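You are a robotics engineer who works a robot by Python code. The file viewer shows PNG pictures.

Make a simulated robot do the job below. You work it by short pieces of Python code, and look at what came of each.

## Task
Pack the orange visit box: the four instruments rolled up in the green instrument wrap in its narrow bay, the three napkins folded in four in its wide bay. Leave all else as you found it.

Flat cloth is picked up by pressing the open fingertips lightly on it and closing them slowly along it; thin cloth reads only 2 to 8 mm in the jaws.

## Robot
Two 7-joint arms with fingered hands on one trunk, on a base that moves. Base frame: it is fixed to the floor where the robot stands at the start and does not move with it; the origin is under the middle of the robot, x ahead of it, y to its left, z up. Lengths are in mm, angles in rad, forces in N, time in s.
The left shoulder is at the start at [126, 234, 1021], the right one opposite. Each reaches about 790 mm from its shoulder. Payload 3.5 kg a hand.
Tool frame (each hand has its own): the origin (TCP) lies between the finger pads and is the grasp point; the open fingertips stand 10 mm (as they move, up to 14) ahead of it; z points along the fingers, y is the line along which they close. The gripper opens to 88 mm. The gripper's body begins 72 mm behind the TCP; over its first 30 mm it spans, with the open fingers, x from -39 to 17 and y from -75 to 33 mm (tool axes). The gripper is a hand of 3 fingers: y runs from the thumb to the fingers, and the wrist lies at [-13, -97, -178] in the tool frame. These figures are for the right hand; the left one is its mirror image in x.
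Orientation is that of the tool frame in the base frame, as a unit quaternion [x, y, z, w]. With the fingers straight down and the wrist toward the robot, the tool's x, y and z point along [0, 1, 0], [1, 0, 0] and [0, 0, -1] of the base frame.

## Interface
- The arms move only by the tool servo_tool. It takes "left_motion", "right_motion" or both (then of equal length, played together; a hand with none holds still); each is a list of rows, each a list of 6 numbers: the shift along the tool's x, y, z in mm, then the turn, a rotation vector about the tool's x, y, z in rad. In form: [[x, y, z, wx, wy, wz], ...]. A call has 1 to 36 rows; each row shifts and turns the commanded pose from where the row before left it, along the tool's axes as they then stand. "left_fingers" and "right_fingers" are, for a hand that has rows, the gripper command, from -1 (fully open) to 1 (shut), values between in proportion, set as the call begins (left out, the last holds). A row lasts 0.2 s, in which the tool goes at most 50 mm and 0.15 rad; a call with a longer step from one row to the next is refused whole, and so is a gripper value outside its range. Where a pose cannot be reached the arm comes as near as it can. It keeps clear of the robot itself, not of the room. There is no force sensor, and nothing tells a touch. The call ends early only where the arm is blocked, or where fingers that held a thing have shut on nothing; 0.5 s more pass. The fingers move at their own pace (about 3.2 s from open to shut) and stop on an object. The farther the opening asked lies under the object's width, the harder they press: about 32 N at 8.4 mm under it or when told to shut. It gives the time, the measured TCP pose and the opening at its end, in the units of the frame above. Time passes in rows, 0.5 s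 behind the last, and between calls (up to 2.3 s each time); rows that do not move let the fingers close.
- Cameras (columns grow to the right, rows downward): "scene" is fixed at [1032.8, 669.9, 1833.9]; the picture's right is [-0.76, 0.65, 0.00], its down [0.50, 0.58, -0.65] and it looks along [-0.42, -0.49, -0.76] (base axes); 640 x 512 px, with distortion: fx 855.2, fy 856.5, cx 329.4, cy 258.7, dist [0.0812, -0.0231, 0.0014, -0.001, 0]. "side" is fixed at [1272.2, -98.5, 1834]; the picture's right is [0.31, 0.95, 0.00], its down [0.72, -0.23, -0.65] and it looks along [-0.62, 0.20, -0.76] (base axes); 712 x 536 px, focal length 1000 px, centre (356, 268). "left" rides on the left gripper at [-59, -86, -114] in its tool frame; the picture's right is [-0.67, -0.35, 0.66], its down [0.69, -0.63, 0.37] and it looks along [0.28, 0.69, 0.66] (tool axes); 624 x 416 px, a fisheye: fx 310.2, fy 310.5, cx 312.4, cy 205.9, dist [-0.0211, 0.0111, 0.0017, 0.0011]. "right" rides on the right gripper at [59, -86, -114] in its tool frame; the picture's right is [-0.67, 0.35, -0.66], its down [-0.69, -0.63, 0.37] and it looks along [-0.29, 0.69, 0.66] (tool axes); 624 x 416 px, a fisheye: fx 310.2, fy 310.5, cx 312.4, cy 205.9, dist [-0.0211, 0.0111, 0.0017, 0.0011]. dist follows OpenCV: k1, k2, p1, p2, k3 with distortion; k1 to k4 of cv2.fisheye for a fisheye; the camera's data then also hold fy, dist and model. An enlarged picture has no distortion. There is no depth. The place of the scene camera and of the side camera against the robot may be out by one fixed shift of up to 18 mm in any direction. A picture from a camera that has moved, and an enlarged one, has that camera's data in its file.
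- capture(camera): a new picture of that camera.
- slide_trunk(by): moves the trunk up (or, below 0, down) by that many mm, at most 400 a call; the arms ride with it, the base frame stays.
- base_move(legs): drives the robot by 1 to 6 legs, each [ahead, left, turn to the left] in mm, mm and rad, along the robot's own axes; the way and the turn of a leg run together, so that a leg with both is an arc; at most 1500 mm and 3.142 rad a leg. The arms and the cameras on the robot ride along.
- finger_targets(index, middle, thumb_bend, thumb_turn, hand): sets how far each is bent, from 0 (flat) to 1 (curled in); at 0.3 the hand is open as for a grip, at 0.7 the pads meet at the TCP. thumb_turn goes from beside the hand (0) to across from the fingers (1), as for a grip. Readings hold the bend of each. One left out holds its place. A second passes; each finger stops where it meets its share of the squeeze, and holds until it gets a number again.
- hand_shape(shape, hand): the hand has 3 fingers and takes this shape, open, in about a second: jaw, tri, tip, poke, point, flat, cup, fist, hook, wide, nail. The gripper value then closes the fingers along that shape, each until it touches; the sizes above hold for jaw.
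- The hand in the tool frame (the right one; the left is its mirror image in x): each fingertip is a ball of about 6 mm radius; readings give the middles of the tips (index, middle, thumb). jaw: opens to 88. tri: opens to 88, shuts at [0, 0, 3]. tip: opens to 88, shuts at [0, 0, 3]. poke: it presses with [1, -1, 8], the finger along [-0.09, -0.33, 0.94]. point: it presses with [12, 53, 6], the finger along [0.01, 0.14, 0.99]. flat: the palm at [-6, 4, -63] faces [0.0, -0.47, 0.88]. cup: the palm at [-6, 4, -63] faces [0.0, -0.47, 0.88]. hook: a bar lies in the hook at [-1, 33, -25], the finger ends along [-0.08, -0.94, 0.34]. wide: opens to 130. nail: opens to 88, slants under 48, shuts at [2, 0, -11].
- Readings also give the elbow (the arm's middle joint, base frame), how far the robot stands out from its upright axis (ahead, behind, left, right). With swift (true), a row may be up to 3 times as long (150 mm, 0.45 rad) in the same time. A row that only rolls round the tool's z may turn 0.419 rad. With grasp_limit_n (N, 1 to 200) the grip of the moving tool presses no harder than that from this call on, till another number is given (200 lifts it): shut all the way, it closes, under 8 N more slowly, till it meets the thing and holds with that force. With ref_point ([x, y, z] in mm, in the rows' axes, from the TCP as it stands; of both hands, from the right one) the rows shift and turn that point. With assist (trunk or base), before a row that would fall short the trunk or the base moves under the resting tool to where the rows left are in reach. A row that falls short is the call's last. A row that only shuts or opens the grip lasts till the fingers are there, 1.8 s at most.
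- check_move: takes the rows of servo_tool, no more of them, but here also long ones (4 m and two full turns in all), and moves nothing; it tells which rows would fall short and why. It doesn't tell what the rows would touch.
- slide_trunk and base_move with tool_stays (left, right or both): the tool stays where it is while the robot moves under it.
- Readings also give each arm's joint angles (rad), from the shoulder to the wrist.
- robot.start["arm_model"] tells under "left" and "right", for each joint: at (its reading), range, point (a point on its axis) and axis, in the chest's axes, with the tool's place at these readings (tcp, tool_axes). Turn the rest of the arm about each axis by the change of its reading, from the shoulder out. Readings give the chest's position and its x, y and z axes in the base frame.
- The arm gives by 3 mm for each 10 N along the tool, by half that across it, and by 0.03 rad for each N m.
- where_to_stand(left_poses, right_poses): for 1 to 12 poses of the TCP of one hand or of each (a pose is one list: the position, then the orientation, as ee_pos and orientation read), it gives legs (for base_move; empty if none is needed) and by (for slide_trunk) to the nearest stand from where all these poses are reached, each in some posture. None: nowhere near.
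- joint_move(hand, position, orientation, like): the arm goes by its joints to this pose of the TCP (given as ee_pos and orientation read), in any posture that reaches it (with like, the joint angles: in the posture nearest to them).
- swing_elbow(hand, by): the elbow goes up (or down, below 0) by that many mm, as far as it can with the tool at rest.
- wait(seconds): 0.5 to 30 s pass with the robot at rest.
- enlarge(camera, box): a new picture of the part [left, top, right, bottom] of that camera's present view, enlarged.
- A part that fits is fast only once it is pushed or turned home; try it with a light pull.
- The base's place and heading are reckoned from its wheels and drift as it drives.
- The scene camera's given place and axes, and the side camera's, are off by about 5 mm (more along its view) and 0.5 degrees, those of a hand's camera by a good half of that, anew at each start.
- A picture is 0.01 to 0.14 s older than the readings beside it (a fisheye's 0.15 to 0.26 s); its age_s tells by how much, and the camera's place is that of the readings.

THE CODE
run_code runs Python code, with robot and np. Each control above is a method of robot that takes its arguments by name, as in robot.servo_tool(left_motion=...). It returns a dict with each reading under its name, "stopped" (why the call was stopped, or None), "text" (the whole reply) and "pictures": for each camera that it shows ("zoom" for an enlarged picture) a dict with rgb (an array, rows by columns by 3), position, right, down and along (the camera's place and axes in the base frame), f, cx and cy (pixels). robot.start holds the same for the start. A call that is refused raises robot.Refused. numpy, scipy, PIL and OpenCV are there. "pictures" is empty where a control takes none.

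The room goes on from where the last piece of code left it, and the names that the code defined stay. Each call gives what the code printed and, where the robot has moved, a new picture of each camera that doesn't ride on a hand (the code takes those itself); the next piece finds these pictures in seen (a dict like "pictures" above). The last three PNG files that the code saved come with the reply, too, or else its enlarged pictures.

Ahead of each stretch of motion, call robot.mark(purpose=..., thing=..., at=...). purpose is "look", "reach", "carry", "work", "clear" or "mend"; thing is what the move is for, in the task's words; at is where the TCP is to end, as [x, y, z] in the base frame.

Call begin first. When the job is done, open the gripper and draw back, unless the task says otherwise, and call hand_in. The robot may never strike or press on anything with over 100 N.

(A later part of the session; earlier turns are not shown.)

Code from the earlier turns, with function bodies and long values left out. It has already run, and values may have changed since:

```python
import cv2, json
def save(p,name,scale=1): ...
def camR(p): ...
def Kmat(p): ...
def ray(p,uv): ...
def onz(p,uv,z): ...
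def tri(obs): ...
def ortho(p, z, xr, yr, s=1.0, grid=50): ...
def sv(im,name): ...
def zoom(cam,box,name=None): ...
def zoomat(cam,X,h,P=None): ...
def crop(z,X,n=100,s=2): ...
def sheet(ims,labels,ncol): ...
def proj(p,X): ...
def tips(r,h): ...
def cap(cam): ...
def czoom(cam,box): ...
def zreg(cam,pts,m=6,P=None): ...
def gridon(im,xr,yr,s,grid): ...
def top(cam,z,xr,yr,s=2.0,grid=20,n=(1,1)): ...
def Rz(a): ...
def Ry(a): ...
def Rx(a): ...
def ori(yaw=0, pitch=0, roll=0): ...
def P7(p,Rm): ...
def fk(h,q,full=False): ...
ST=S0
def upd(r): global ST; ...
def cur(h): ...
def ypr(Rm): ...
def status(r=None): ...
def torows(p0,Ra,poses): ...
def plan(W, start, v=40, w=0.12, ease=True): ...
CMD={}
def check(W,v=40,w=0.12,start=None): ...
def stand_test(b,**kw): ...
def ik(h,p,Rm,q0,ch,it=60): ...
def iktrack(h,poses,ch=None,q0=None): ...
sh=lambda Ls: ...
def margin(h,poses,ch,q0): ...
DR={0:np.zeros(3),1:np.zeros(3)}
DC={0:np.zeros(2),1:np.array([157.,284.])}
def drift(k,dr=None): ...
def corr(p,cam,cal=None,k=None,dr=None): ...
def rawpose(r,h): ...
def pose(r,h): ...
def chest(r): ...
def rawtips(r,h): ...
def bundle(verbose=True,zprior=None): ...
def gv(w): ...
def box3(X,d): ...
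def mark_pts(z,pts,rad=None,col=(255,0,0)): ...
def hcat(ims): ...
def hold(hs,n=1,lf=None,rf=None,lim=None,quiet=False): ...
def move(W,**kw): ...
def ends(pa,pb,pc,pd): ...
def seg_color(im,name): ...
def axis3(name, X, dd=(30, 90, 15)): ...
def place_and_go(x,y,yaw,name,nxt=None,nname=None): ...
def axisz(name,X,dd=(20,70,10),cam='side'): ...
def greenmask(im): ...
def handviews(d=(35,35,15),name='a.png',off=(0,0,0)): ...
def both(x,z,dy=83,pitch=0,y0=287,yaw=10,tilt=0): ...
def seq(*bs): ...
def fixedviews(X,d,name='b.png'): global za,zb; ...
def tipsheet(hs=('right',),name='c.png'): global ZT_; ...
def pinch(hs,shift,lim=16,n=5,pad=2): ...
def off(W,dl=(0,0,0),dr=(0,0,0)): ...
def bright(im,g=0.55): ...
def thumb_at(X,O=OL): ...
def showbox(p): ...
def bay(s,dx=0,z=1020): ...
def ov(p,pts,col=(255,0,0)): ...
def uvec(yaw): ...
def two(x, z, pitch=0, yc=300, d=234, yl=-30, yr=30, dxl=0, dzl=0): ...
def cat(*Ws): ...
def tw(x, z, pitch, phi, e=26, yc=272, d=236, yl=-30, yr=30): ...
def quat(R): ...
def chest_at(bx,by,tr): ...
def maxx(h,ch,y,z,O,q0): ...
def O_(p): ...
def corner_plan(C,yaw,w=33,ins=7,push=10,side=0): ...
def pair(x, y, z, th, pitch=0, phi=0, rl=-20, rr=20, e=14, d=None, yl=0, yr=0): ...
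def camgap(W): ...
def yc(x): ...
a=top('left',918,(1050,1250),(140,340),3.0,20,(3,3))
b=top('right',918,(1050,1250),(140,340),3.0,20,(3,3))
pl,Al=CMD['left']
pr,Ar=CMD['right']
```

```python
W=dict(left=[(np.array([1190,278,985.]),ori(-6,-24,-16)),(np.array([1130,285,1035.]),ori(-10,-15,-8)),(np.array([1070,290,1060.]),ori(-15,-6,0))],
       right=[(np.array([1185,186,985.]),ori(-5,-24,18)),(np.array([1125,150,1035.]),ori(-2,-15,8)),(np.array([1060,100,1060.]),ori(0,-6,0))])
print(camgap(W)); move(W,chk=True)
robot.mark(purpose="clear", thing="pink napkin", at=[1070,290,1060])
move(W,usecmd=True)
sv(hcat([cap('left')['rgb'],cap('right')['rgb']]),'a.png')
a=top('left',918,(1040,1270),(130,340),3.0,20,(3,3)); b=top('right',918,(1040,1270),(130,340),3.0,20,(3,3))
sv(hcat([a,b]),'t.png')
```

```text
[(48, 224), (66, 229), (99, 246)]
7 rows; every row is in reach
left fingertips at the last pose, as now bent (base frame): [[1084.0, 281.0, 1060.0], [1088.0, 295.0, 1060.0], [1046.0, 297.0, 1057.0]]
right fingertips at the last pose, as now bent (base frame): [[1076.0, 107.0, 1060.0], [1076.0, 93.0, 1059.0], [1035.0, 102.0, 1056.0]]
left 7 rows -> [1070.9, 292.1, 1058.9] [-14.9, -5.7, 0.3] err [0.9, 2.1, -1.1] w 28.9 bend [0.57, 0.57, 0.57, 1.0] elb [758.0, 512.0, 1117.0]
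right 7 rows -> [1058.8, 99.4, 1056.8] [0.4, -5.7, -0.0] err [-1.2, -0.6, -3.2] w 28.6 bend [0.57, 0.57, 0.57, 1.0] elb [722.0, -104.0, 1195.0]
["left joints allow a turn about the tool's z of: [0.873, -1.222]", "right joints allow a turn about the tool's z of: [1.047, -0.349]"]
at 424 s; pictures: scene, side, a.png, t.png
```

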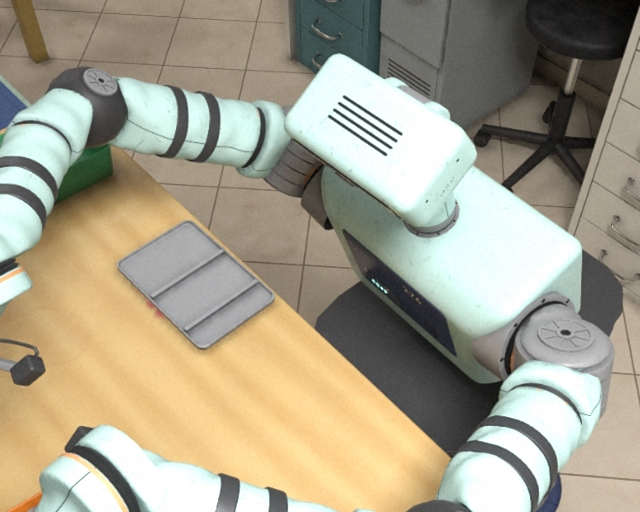

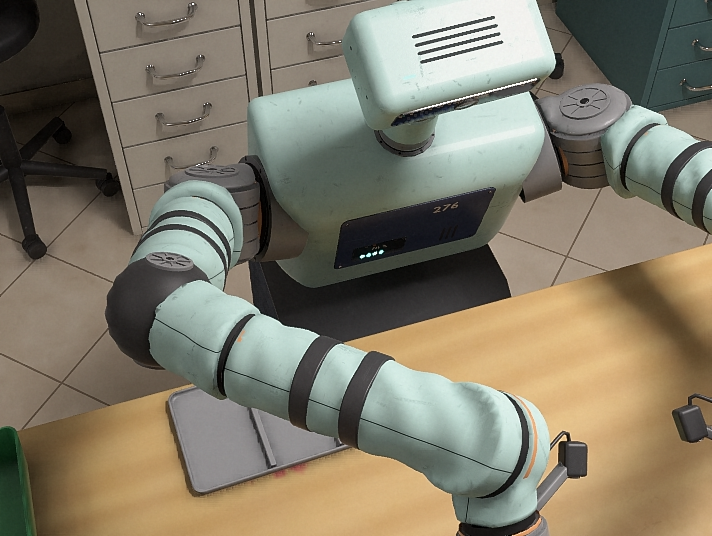

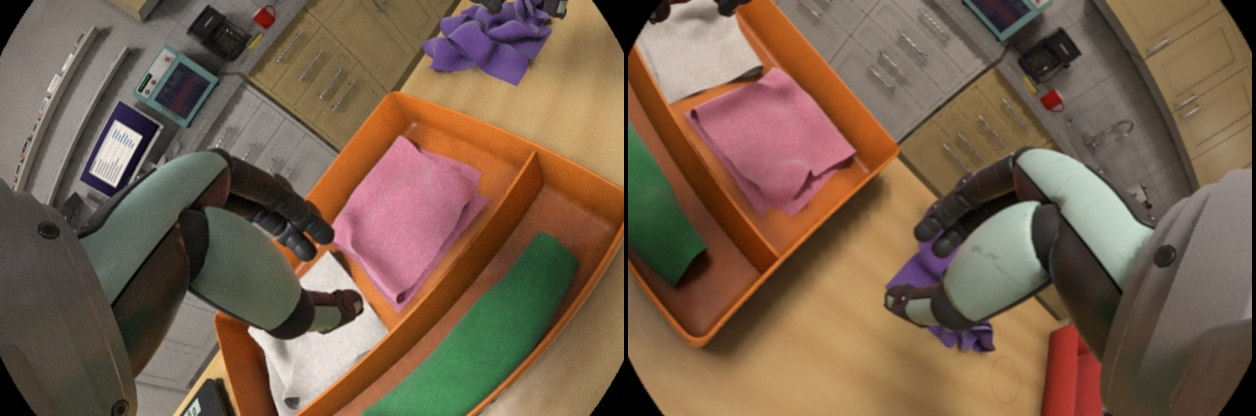

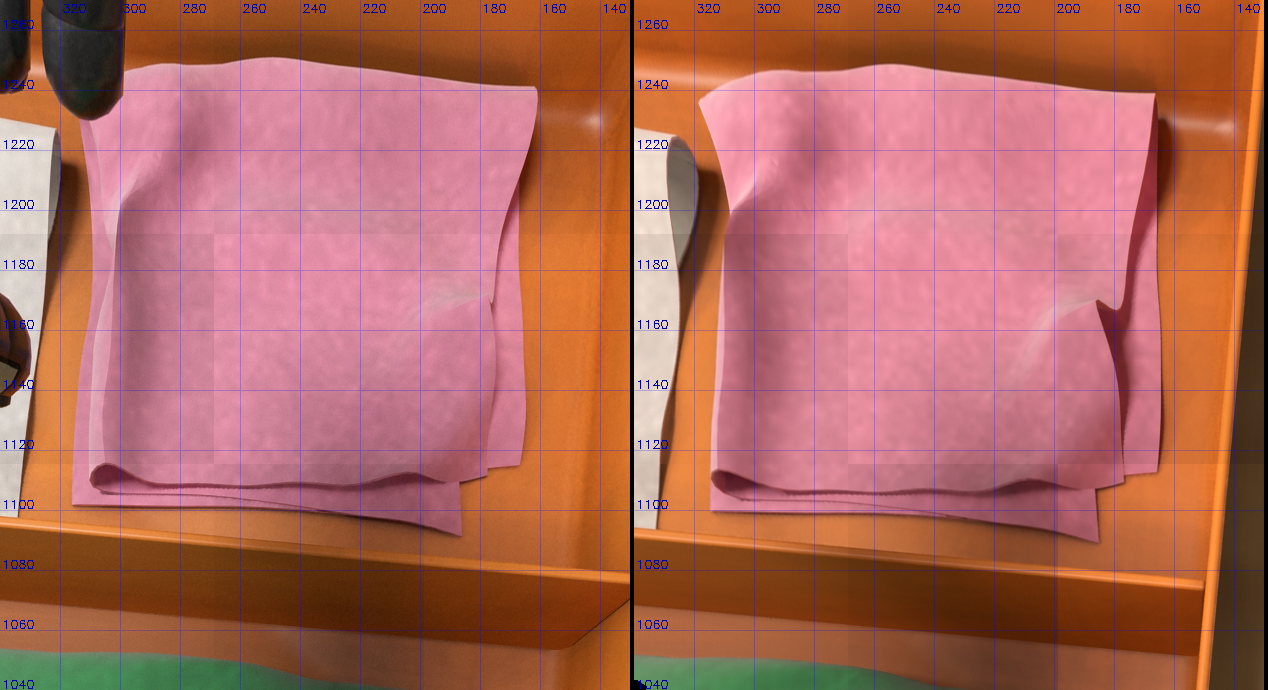

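```python
X=(1150,-30,925)
PL0=zreg('left',box3(X,(80,110,15))); PR0=zreg('right',box3(X,(80,110,15)))
sv(hcat([PL0['rgb'],PR0['rgb']]),'a.png')
a=top('left',915,(1030,1270),(-170,100),2.6,20,(2,2))
sv(a,'t.png')
```

```text
at 424 s; pictures: a.png, t.png
```

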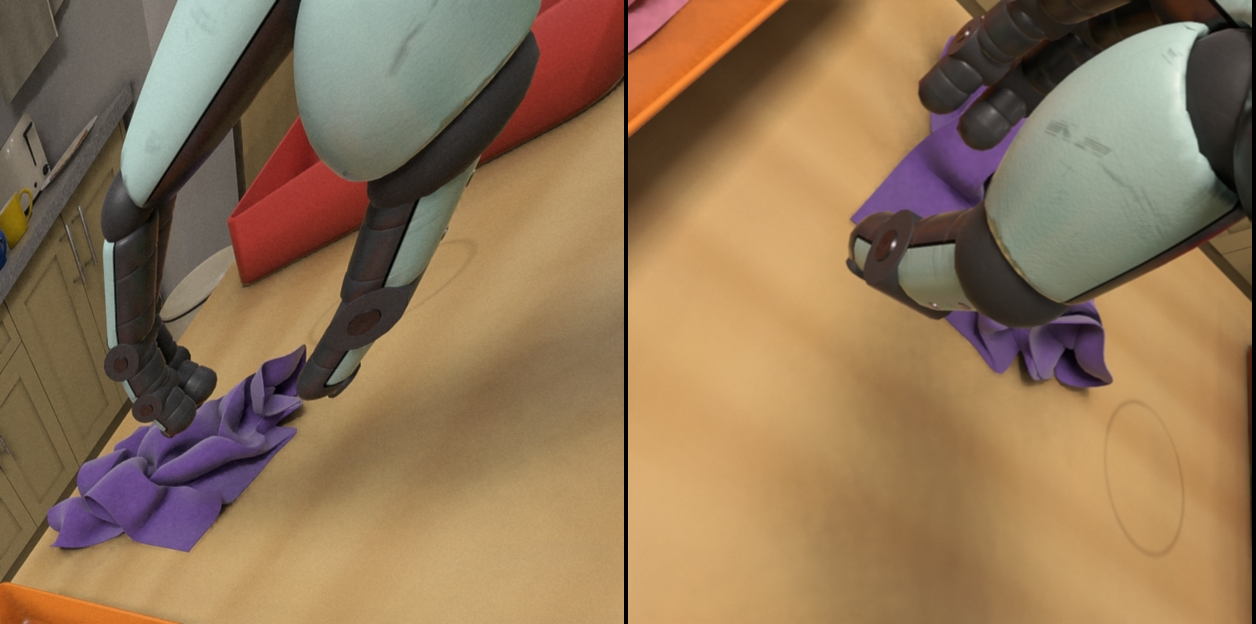

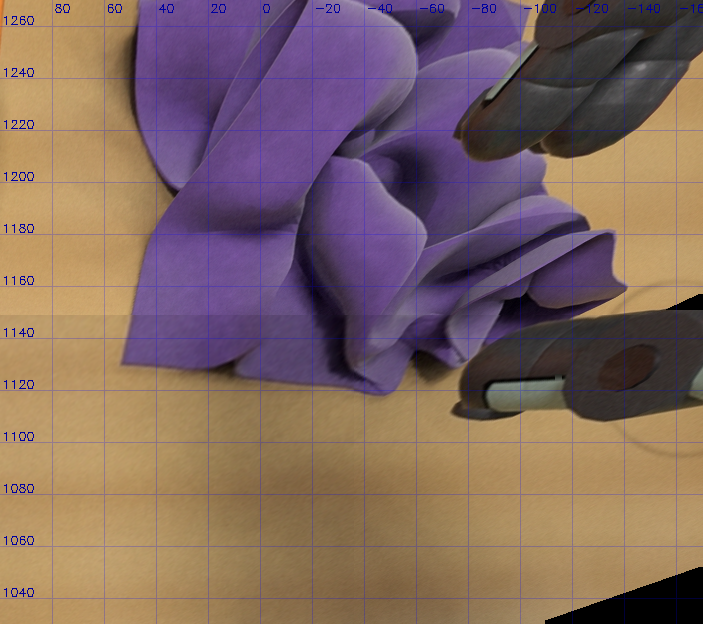

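```python
robot.mark(purpose="reach", thing="purple napkin", at=[1070,55,1060])
r=robot.base_move(legs=[[0,-235,0]]); CMD.clear(); KS=6; DC[6]=np.array([355.,-35.]); DR[6]=DR[5].copy(); upd(r); status()
sv(hcat([cap('left')['rgb'],cap('right')['rgb']]),'h.png')
X=(1170,-40,925)
PL1=zreg('left',box3(X,(70,100,15))); PR1=zreg('right',box3(X,(70,100,15)))
sv(hcat([PL1['rgb'],PR1['rgb']]),'a.png')
a=top('left',915,(1060,1300),(-170,100),2.4,20,(2,2)); b=top('right',915,(1060,1300),(-170,100),2.4,20,(2,2))
sv(hcat([a,b]),'t.png')
```

```text
left [1070.2, 60.2, 1058.8] [-14.8, -5.8, 0.0] w 28.9 bend [0.57, 0.57, 0.57, 1.0] elb [757.0, 277.0, 1117.0]
right [1058.4, -132.6, 1057.4] [0.4, -5.8, -0.1] w 28.6 bend [0.57, 0.57, 0.57, 1.0] elb [722.0, -339.0, 1195.0]
t 426.0 stopped None base [352.4, -36.7, -0.002] chest [420.5, -30.1, 1019.8]
at 426 s; pictures: scene, side, h.png, a.png, t.png
```

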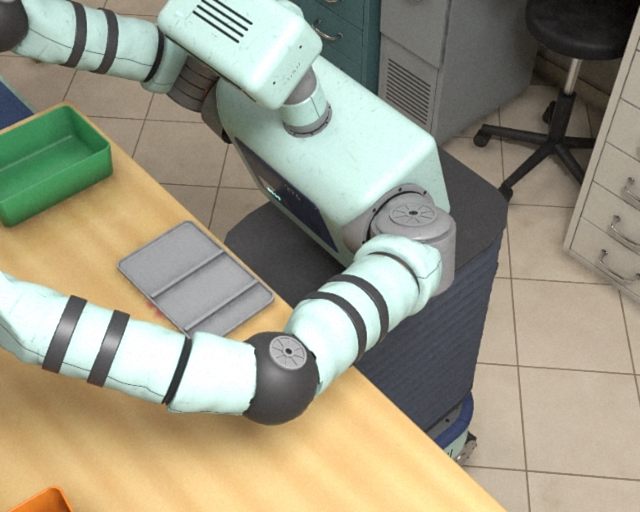

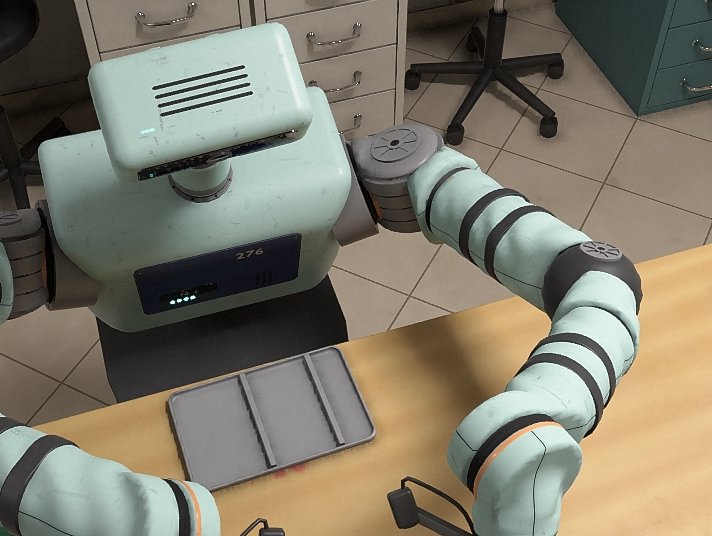

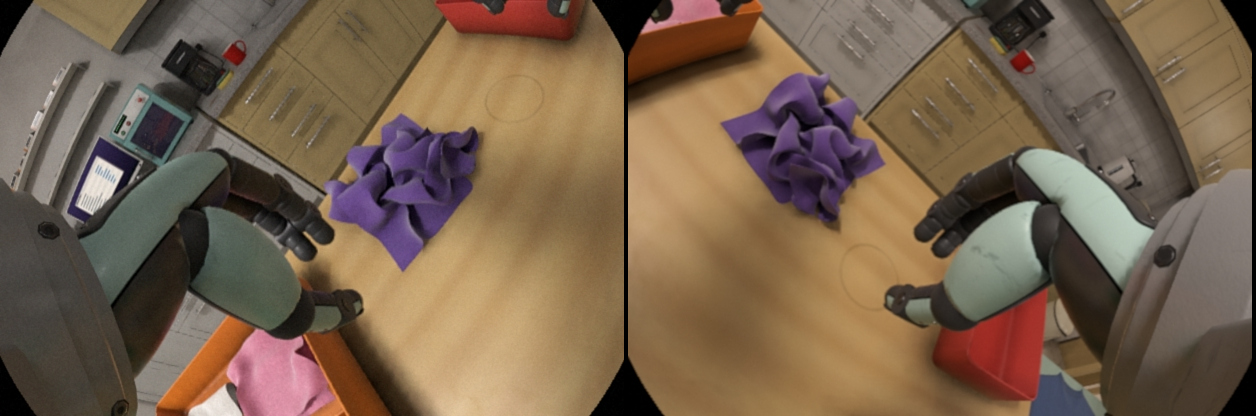

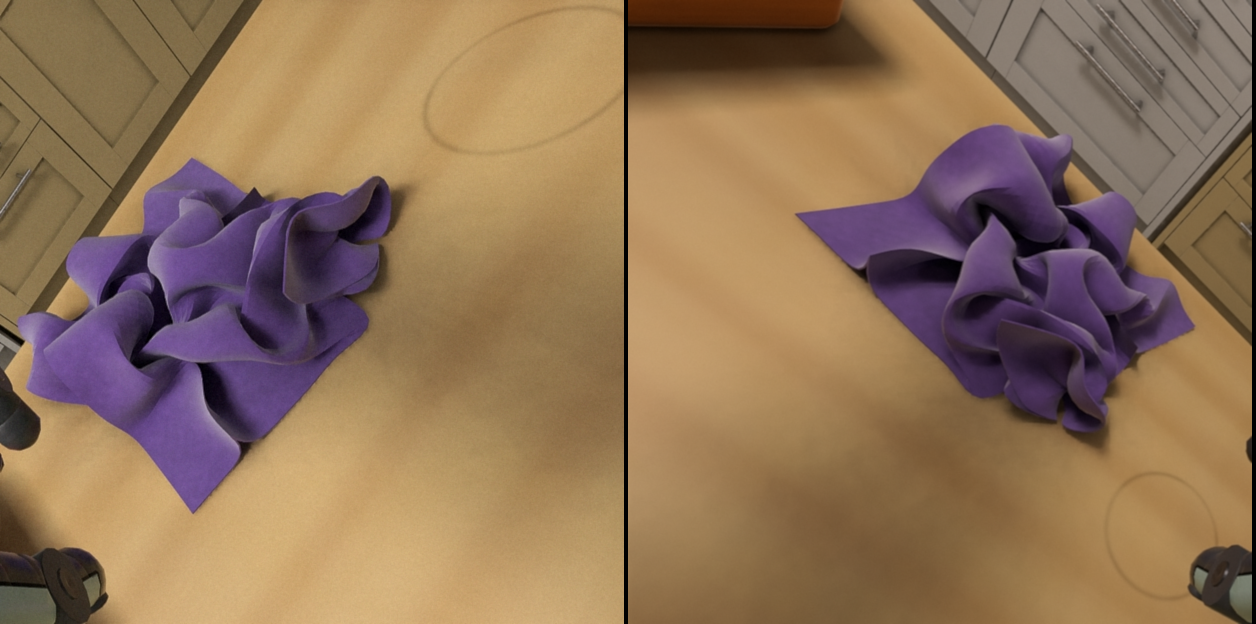

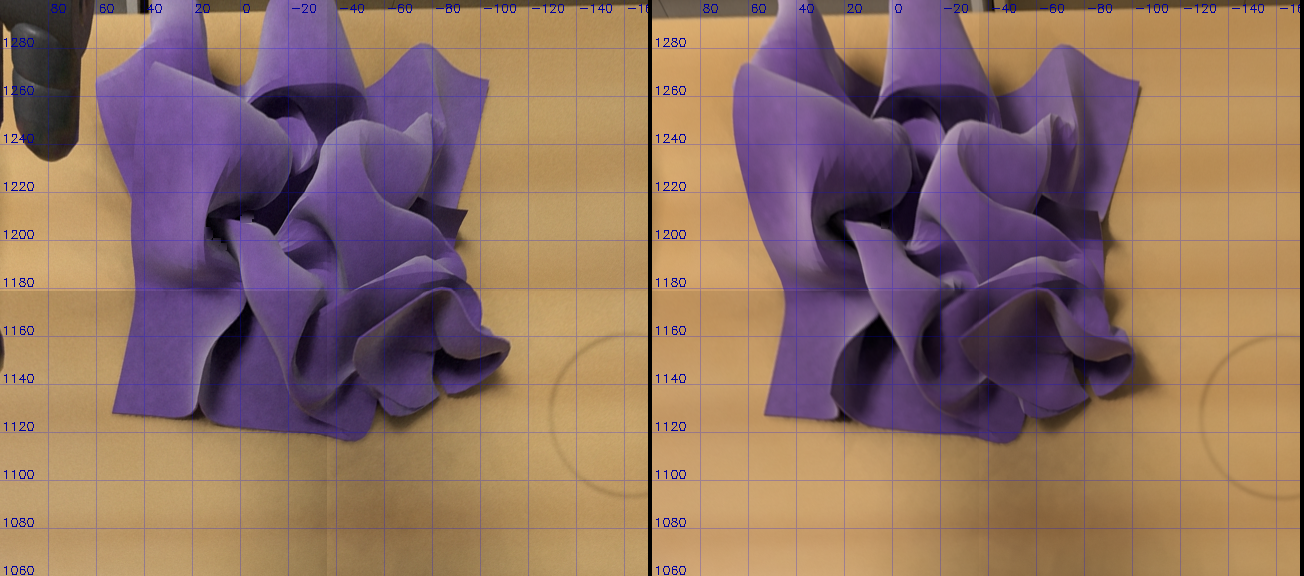

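```python
X=(1135,-65,930)
PL2=zreg('left',box3(X,(28,38,14))); PR2=zreg('right',box3(X,(28,38,14)))
def br(im,g=0.6): return (255*(im/255.)**g).astype(np.uint8)
A_=cv2.resize(br(PL2['rgb']),None,fx=1.3,fy=1.3,interpolation=cv2.INTER_CUBIC); B_=cv2.resize(br(PR2['rgb']),None,fx=1.3,fy=1.3,interpolation=cv2.INTER_CUBIC)
sv(A_,'a.png'); sv(B_,'b.png')
print(tri([(PL1,(194,513)),(PR1,(796-628,214))]), tri([(PL1,(192,159)),(PR1,(1194-628,327))]))
```

```text
(array([1127.32,   52.87,  915.33]), [0.1, 0.1]) (array([1265.9 , -102.96,  914.24]), [0.3, 0.3])
at 426 s; pictures: a.png, b.png
```

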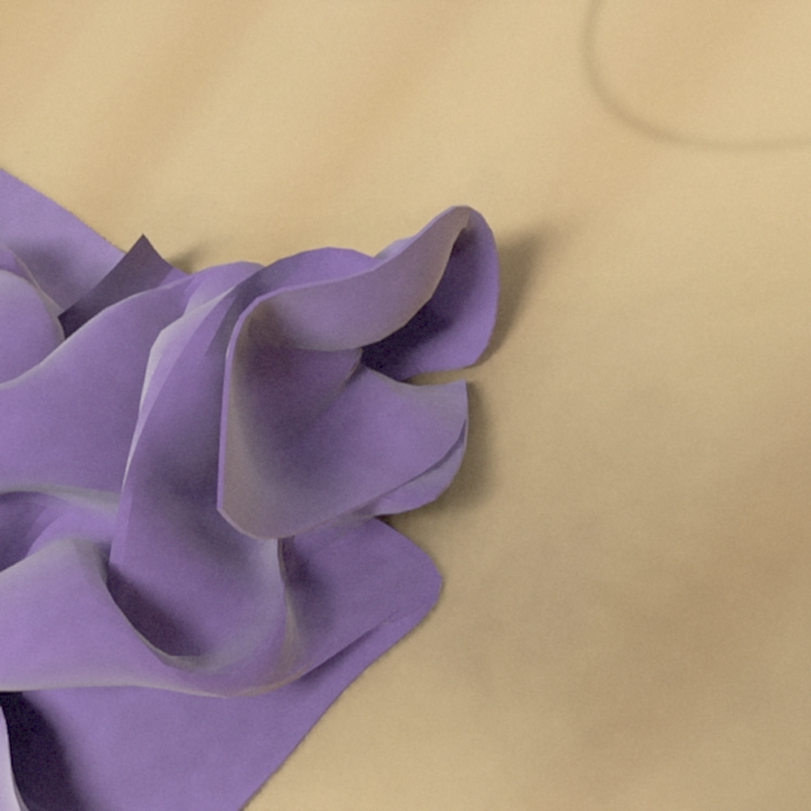

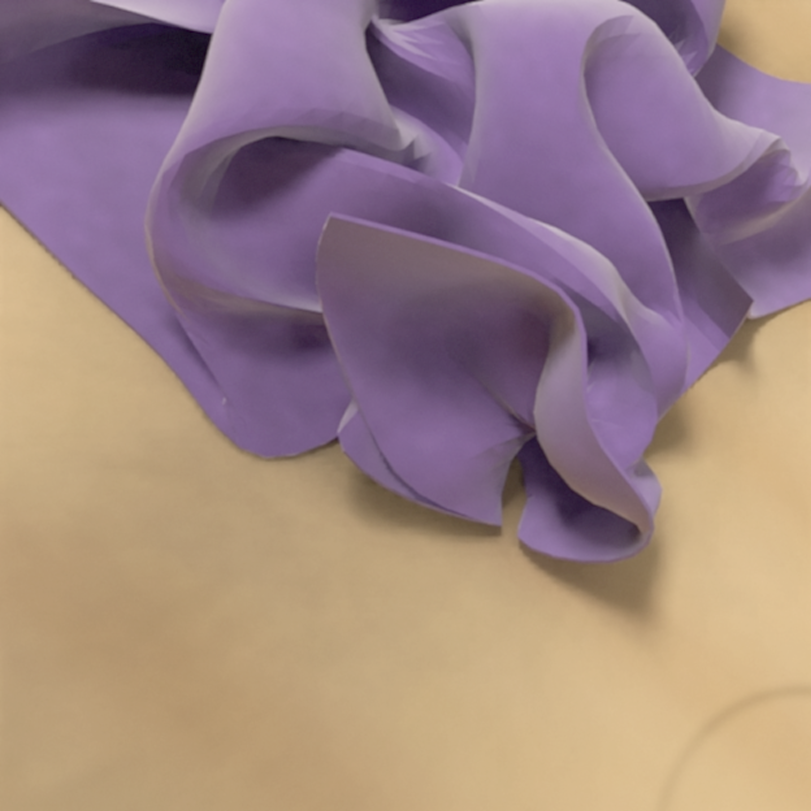

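```python
def T(a,b): return tri([(PL2,(a[0]/1.3,a[1]/1.3)),(PR2,(b[0]/1.3,b[1]/1.3))])
for a,b in [((218,510),(330,213)),((245,312),(572,300)),((465,208),(650,533)),((467,382),(501,526)),((362,350),(533,432)),((470,368),(519,540)),((143,235),(753,300)),((441,585),(268,457))]:
    print(a,b,T(a,b))
# epipolar matching of the hem curves
eA=[(218,510),(235,529),(255,538),(285,538),(320,525),(360,508),(400,488),(440,462),(466,425),(467,382)]
eB=[(330,213),(320,240),(317,275),(324,320),(338,360),(355,402),(385,460),(420,497),(460,515),(501,526)]
eA2=[(218,510),(220,450),(224,390),(228,350),(245,312),(285,291),(330,280),(380,263),(425,230),(455,207)]
eB2=[(330,213),(400,231),(470,250),(530,272),(572,300),(586,350),(585,410),(600,465),(635,505),(650,533)]
def dens(c,n=20):
    c=np.array(c,float); return np.concatenate([np.linspace(c[i],c[i+1],n,endpoint=False) for i in range(len(c)-1)]+[c[-1:]])
def match(eA,eB):
    dB=dens(eB); out=[]
    for k,a in enumerate(eA):
        lo=max(0,k*20-45); hi=min(len(dB),k*20+46)
        rs=[T(a,b) for b in dB[lo:hi]]; i=int(np.argmin([sum(r[1]) for r in rs])); out.append(rs[i][0]); print(a,dB[lo+i].round(),rs[i])
    return np.array(out)
H1=match(eA,eB); print(); H2=match(eA2,eB2)
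```

```text
(218, 510) (330, 213) (array([1126.18,  -35.99,  956.44]), [0.3, 0.3])
(245, 312) (572, 300) (array([1143.38,  -65.35,  957.26]), [0.2, 0.2])
(465, 208) (650, 533) (array([1136.15,  -98.26,  938.77]), [0.8, 0.8])
(467, 382) (501, 526) (array([1133.75,  -81.99,  916.6 ]), [0.0, 0.0])
(362, 350) (533, 432) (array([1139.99,  -75.  ,  933.12]), [0.8, 0.8])
(470, 368) (519, 540) (array([1136.51,  -85.65,  913.56]), [0.4, 0.4])
(143, 235) (753, 300) (array([1192.44,  -84.72,  934.7 ]), [0.2, 0.2])
(441, 585) (268, 457) (array([1118.4 ,  -51.09,  913.09]), [0.1, 0.1])
(218, 510) [330. 213.] (array([1126.18,  -35.99,  956.44]), [0.3, 0.3])
(235, 529) [322. 235.] (array([1127.41,  -36.44,  949.66]), [0.0, 0.0])
(255, 538) [318. 261.] (array([1127.89,  -37.99,  944.01]), [0.0, 0.0])
(285, 538) [320. 298.] (array([1127.52,  -41.27,  938.64]), [0.0, 0.0])
(320, 525) [328. 330.] (array([1124.66,  -45.26,  937.81]), [0.0, 0.0])
(360, 508) [343. 373.] (array([1123.1 ,  -50.78,  934.74]), [0.0, 0.0])
(400, 488) [362. 416.] (array([1122.02,  -56.84,  931.33]), [0.0, 0.0])
(440, 462) [382. 454.] (array([1119.5 ,  -62.59,  931.06]), [0.0, 0.0])
(466, 425) [378. 446.] (array([1109.06,  -62.35,  947.26]), [0.0, 0.0])
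(467, 382) [501. 526.] (array([1133.75,  -81.99,  916.6 ]), [0.0, 0.0])

(218, 510) [340. 216.] (array([1128.18,  -36.69,  954.44]), [0.0, 0.0])
(220, 450) [414. 235.] (array([1133.09,  -44.64,  956.  ]), [0.0, 0.0])
(224, 390) [485. 256.] (array([1137.87,  -52.87,  957.48]), [0.0, 0.0])
(228, 350) [538. 278.] (array([1143.38,  -59.73,  955.54]), [0.0, 0.0])
(245, 312) [572. 300.] (array([1143.38,  -65.35,  957.26]), [0.2, 0.2])
(285, 291) [515. 266.] (array([1120.06,  -58.9 ,  980.74]), [0.0, 0.0])
(330, 280) [586. 374.] (array([1136.06,  -74.34,  955.31]), [0.0, 0.0])
(380, 263) [586. 413.] (array([1130.29,  -78.3 ,  955.83]), [0.0, 0.0])
(425, 230) [593. 440.] (array([1123.25,  -81.66,  961.18]), [0.0, 0.0])
(455, 207) [598. 457.] (array([1118.45,  -83.54,  965.18]), [0.0, 0.0])
at 426 s; pictures: none, as the robot has not moved
```

```python
rA=[(108,575),(118,500),(130,450),(143,400),(150,355),(175,325),(215,297),(255,268)]
rB=[(335,148),(420,172),(480,196),(530,215),(580,238),(612,265),(630,292),(650,322)]
H3=match(rA,rB)
# other crest: big fold on the left of it
print(T((108,575),(335,148)))
print(T((0,690),(215,30)), T((230,696),(147,235)))
def to_ov(pic,pts,s=1.3):
    im=cv2.resize(br(pic['rgb']),None,fx=s,fy=s,interpolation=cv2.INTER_CUBIC).copy()
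    for u,v in proj(pic,np.array(pts,float)): cv2.circle(im,(int(u*s),int(v*s)),5,(255,0,0),2)
    return im
```

```text
(108, 575) [339. 149.] (array([1150.99,  -25.48,  937.48]), [0.1, 0.1])
(118, 500) [423. 173.] (array([1154.47,  -36.1 ,  942.37]), [0.0, 0.0])
(130, 450) [477. 195.] (array([1156.5 ,  -43.68,  944.88]), [0.0, 0.0])
(143, 400) [525. 213.] (array([1156.79,  -50.64,  949.06]), [0.0, 0.0])
(150, 355) [593. 249.] (array([1167.11,  -60.67,  942.6 ]), [0.0, 0.0])
(175, 325) [582. 239.] (array([1151.76,  -59.78,  958.94]), [0.0, 0.0])
(215, 297) [648. 319.] (array([1166.09,  -74.59,  939.95]), [0.3, 0.3])
(255, 268) [648. 319.] (array([1151.91,  -74.68,  953.94]), [1.3, 1.3])
(array([1149.98,  -25.22,  938.47]), [0.2, 0.2])
(array([1155.41,   -0.93,  934.89]), [1.2, 1.2]) (array([1125.78,  -18.59,  926.66]), [0.9, 0.9])
at 426 s; pictures: none, as the robot has not moved
```

```python
OR=ori(25,-10,0); PRt=np.array([1133.5,-47.5,949.5])
C=np.array([1127.3,52.9,0]); OL=ori(-35,-12,0); u=uvec(-40)
TH=C+10*u+[0,0,917.3]
PLt=TH-OL@np.array([0,-23,3.])
print(PLt)
W=dict(left=[(np.array([1110,50,1005.]),ori(-26,-10)),(PLt-25*OL[:,2],OL)],right=[(np.array([1100,-80,1020.]),ori(14,-9)),(PRt-28*OR[:,2],OR)])
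Wd=dict(left=[(PLt,OL)],right=[(PRt,OR)])
print(camgap(cat(W,Wd))); move(cat(W,Wd),chk=True)
for h in W: iktrack(h,cat(W,Wd)[h])
```

```text
[1152.88   33.93  925.02]
[(92, 241), (97, 242), (92, 236)]
6 rows; right hand would fall short: row 5 (row 5: joint 7 at its end (1 is at the shoulder); short by 19.0 mm and 0.052 rad; another posture of the arm reaches the last pose; with assist the robot looks for a place from which the rows are in reach)
left fingertips at the last pose, as now bent (base frame): [[1163.0, 17.0, 927.0], [1171.0, 29.0, 927.0], [1133.0, 45.0, 919.0]]
right fingertips at the last pose, as now bent (base frame): [[1148.0, -34.0, 950.0], [1154.0, -47.0, 950.0], [1113.0, -56.0, 944.0]]
left [1110.0, 50.0, 1005.0] [-26.0, -10.0, 0.0] [1.88, 0.71, -0.92, 1.0, 1.63, -1.34, 0.62] err 0.0 elb [777.0, 265.0, 1064.0]
left [1149.0, 37.0, 949.0] [-35.0, -12.0, 0.0] [1.82, 0.52, -0.77, 0.65, 1.62, -1.19, 0.13] err 0.0 elb [786.0, 217.0, 1034.0]
left [1153.0, 34.0, 925.0] [-35.0, -12.0, 0.0] [1.78, 0.48, -0.71, 0.62, 1.56, -1.16, 0.09] err 0.0 elb [786.0, 211.0, 1020.0]
right [1100.0, -80.0, 1020.0] [14.0, -9.0, -0.0] [2.29, 0.71, -1.74, 1.03, -1.76, 1.04, -2.77] err 0.0 elb [755.0, -296.0, 1163.0]
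right [1129.0, -50.0, 977.0] [25.0, -10.0, 0.0] [2.15, 0.56, -1.63, 0.77, -1.61, 0.93, -3.0] err 3.4 elb [775.0, -263.0, 1115.0]
right [1134.0, -48.0, 950.0] [25.0, -10.0, 0.0] [2.11, 0.54, -1.65, 0.76, -1.61, 0.88, -3.0] err 2.5 elb [778.0, -261.0, 1101.0]
at 426 s; pictures: scene, side
```

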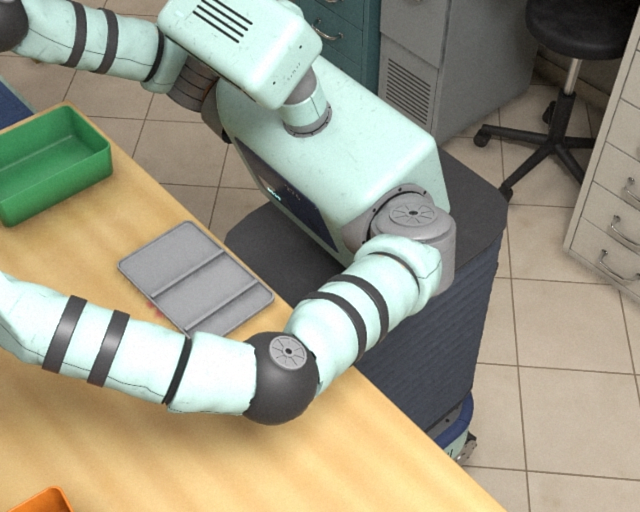

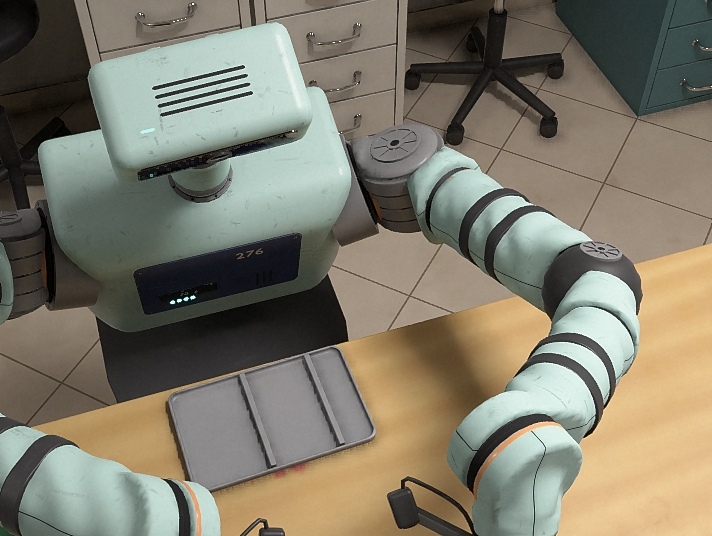

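```python
OR=ori(15,-11,0)
W=dict(left=[(np.array([1110,50,1005.]),ori(-26,-10)),(PLt-25*OL[:,2],OL)],right=[(np.array([1100,-80,1020.]),ori(9,-9)),(PRt-28*OR[:,2],OR)])
Wd=dict(left=[(PLt,OL)],right=[(PRt,OR)])
print(camgap(cat(W,Wd))); move(cat(W,Wd),chk=True)
iktrack('right',cat(W,Wd)['right'])
```

```text
[(82, 231), (77, 224), (72, 219)]
6 rows; every row is in reach
left fingertips at the last pose, as now bent (base frame): [[1163.0, 17.0, 926.0], [1171.0, 29.0, 927.0], [1133.0, 45.0, 919.0]]
right fingertips at the last pose, as now bent (base frame): [[1150.0, -37.0, 951.0], [1154.0, -51.0, 951.0], [1112.0, -53.0, 944.0]]
right [1100.0, -80.0, 1020.0] [9.0, -9.0, 0.0] [2.31, 0.69, -1.76, 1.03, -1.82, 1.09, -2.66] err 0.0 elb [754.0, -289.0, 1166.0]
right [1128.0, -49.0, 977.0] [15.0, -11.0, 0.0] [2.21, 0.55, -1.75, 0.85, -1.73, 0.93, -2.77] err 0.1 elb [770.0, -257.0, 1129.0]
right [1134.0, -48.0, 950.0] [15.0, -11.0, 0.0] [2.17, 0.53, -1.77, 0.84, -1.74, 0.87, -2.73] err 0.1 elb [774.0, -254.0, 1115.0]
at 426 s; pictures: scene, side
```

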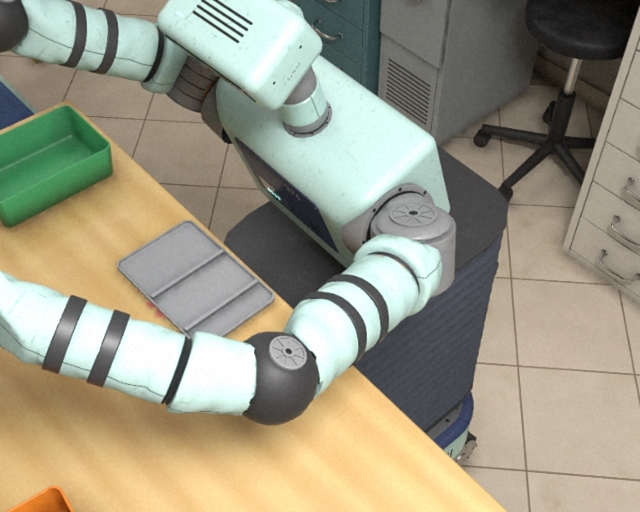

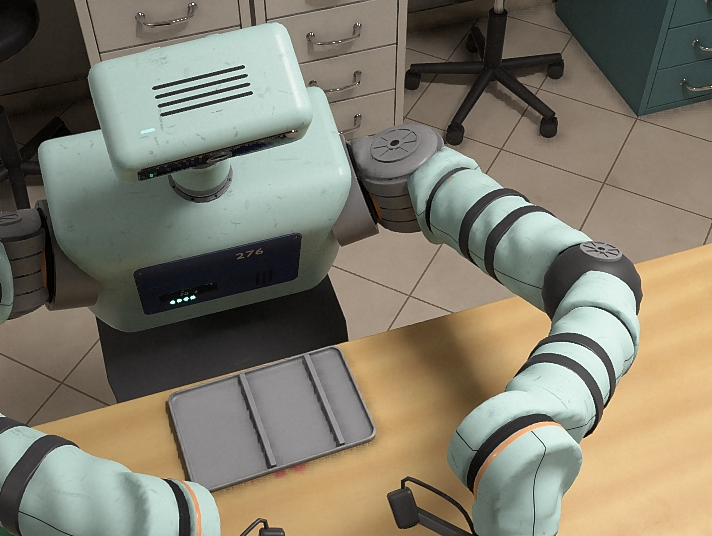

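```python
robot.mark(purpose="reach", thing="purple napkin's near corners", at=[1133,-47,949])
move(W,lf=gv(33),rf=gv(18),lim=20)
X=(1140,-45,950)
PL3=zreg('left',box3(X,(25,30,20))); PR3=zreg('right',box3(X,(25,30,20)))
tr=np.array(tips(ST,'right')); d=PRt-cur('right')[0]
print(tr.round(0),(tr+d).round(0))
sv(hcat([to_ov(PL3,list(tr+d)+[(1126.2,-36,956.4)],1),to_ov(PR3,list(tr+d)+[(1126.2,-36,956.4)],1)]),'a.png')
X=(1150,35,920)
PL4=zreg('left',box3(X,(35,35,15))); PR4=zreg('right',box3(X,(35,35,15)))
tl=np.array(tips(ST,'left')); d=PLt-cur('left')[0]
sv(hcat([to_ov(PL4,list(tl+d)+[(1127.3,52.9,914)],1),to_ov(PR4,list(tl+d)+[(1127.3,52.9,914)],1)]),'b.png')
```

```text
left 5 rows -> [1149.5, 34.9, 949.9] [-34.9, -11.8, 0.3] err [0.8, -2.0, 0.4] w 32.6 bend [0.55, 0.55, 0.55, 1.0] elb [779.0, 227.0, 1043.0]
right 5 rows -> [1131.6, -50.4, 976.5] [14.7, -11.0, 0.2] err [3.3, -1.5, -0.5] w 16.3 bend [0.62, 0.62, 0.63, 1.0] elb [768.0, -264.0, 1120.0]
["left joints allow a turn about the tool's z of: [0.175, -1.222]", "right joints allow a turn about the tool's z of: [0.698, 0.0]"]
[[1145.  -42.  976.]
 [1148.  -55.  976.]
 [1117.  -54.  970.]] [[1147.  -39.  949.]
 [1150.  -52.  949.]
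 [1119.  -51.  943.]]
at 428 s; pictures: scene, side, a.png, b.png
```

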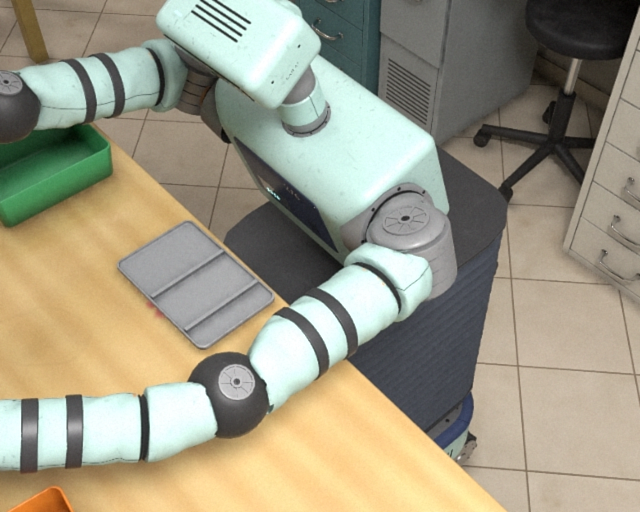

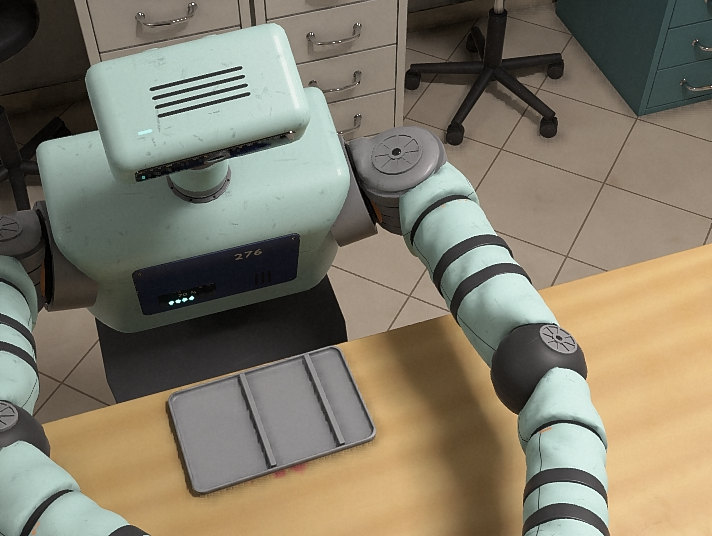

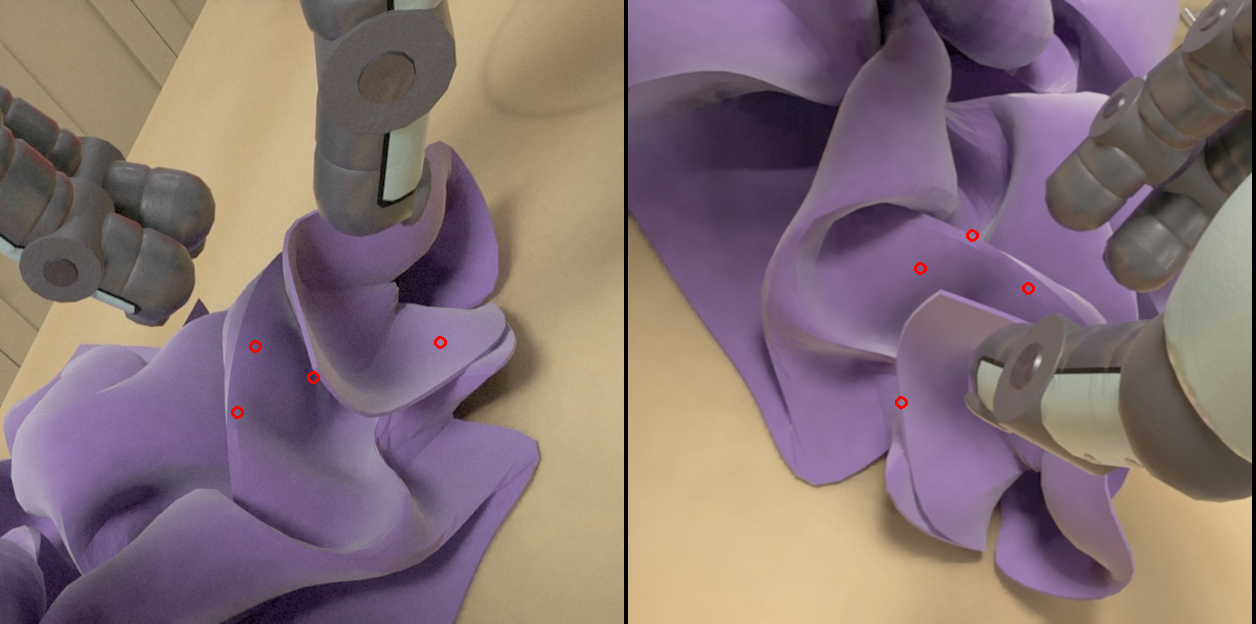

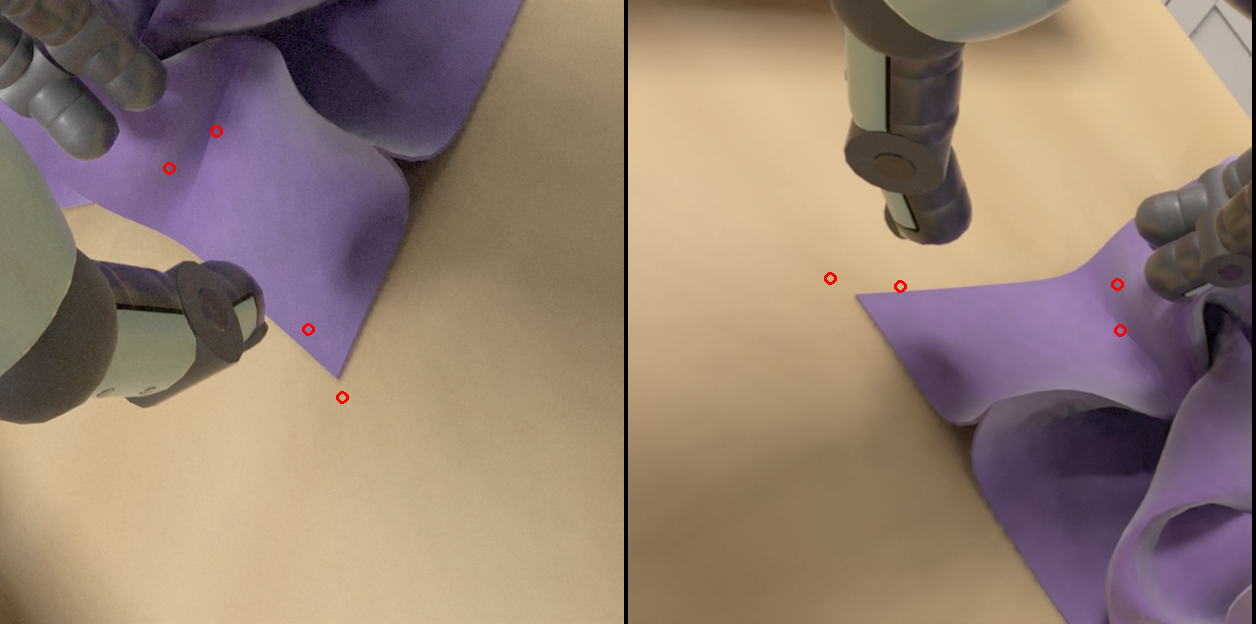

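```python
print('L corner',tri([(PL4,(339,378)),(PR4,(856-628,294))]))
print('L thumb',tri([(PL4,(238,297)),(PR4,(938-628,212))]), tl[2].round(1))
print('L index',tri([(PL4,(138,82)),(PR4,(1174-628,272))]), tl[0].round(1))
print('R corner',tri([(PL3,(319,366)),(PR3,(940-628,291))]), tri([(PL3,(313,352)),(PR3,(940-628,291))]))
print('R index',tri([(PL3,(150,275)),(PR3,(1085-628,190))]), tr[0].round(1))
print('R mid',tri([(PL3,(173,210)),(PR3,(1148-628,248))]), tr[1].round(1))
print('R thumb',tri([(PL3,(362,190)),(PR3,(1012-628,385))]), tr[2].round(1))
for a in [(319,366),(310,345),(300,315),(290,280),(285,250)]:
    rs=[tri([(PL3,a),(PR3,b)]) for b in dens([(312,291),(400,320),(480,350)],40)]; i=int(np.argmin([sum(r[1]) for r in rs])); print(a,i,rs[i])
for a in [(240,498),(230,450),(226,390),(225,330)]:
    rs=[tri([(PL3,a),(PR3,b)]) for b in dens([(265,204),(340,235),(400,262),(450,295),(475,322)],40)]; i=int(np.argmin([sum(r[1]) for r in rs])); print(a,i,rs[i])
```

```text
L corner (array([1132.55,   50.51,  909.67]), [0.0, 0.0])
L thumb (array([1130.7 ,   46.03,  942.89]), [1.2, 1.2]) [1131.7   46.6  943.2]
L index (array([1166.44,   18.53,  949.84]), [0.1, 0.1]) [1164.9   19.2  950.6]
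R corner (array([1129.49,  -41.  ,  953.22]), [0.0, 0.0]) (array([1127.44,  -40.53,  956.34]), [0.7, 0.7])
R index (array([1143.05,  -41.72,  977.3 ]), [0.4, 0.4]) [1145.4  -41.5  975.8]
R mid (array([1146.59,  -55.47,  977.08]), [0.1, 0.1]) [1147.8  -54.9  976.1]
R thumb (array([1116.78,  -54.99,  968.52]), [1.4, 1.4]) [1117.3  -53.6  970.1]
(319, 366) 0 (array([1129.49,  -41.  ,  953.22]), [0.0, 0.0])
(310, 345) 13 (array([1132.58,  -45.15,  953.64]), [0.0, 0.0])
(300, 315) 29 (array([1135.53,  -50.21,  955.21]), [0.0, 0.0])
(290, 280) 48 (array([1138.69,  -56.19,  957.2 ]), [0.0, 0.0])
(285, 250) 62 (array([1139.56,  -60.15,  959.81]), [0.0, 0.0])
(240, 498) 13 (array([1152.26,  -30.44,  936.56]), [0.0, 0.0])
(230, 450) 41 (array([1157.39,  -39.48,  938.54]), [0.0, 0.0])
(226, 390) 74 (array([1157.57,  -47.86,  944.69]), [0.0, 0.0])
(225, 330) 119 (array([1161.61,  -59.91,  947.1 ]), [0.2, 0.2])
at 428 s; pictures: none, as the robot has not moved
```

```python
PRt=np.array([1134,-51.5,947.]); C=np.array([1132.5,50.5,0]); TH=C+10*uvec(-45)+[0,0,916.8]; PLt=TH-OL@np.array([0,-23,3.]); print(PLt)
move(dict(left=[(PLt,OL)],right=[(PRt,OR)]),v=12)
X=(1140,-45,945)
PL3=zreg('left',box3(X,(25,30,20))); PR3=zreg('right',box3(X,(25,30,20)))
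sv(hcat([br(PL3['rgb']),br(PR3['rgb'])]),'a.png')
X=(1150,35,920)
PL4=zreg('left',box3(X,(35,35,15))); PR4=zreg('right',box3(X,(35,35,15)))
sv(hcat([br(PL4['rgb']),br(PR4['rgb'])]),'b.png')
print(np.round(tips(ST,'left'),1),np.round(tips(ST,'right'),1))
```

```text
[1157.49   30.88  924.52]
left 4 rows -> [1156.8, 30.6, 925.4] [-35.0, -12.2, -0.3] err [-0.7, -0.3, 0.9] w 32.6 bend [0.55, 0.55, 0.55, 1.0] elb [781.0, 214.0, 1032.0]
right 4 rows -> [1133.0, -51.5, 948.2] [15.2, -11.2, -0.3] err [-1.0, -0.0, 1.2] w 16.3 bend [0.62, 0.62, 0.63, 1.0] elb [771.0, -268.0, 1107.0]
["left joints allow a turn about the tool's z of: [0.0, -1.222]", "right joints allow a turn about the tool's z of: [0.698, -0.175]"]
[[1172.1   14.9  926.3]
 [1179.9   25.   926.9]
 [1138.6   42.5  918.8]] [[1146.8  -42.5  947.5]
 [1149.3  -55.9  947.9]
 [1118.8  -54.9  941.7]]
at 429 s; pictures: scene, side, a.png, b.png
```

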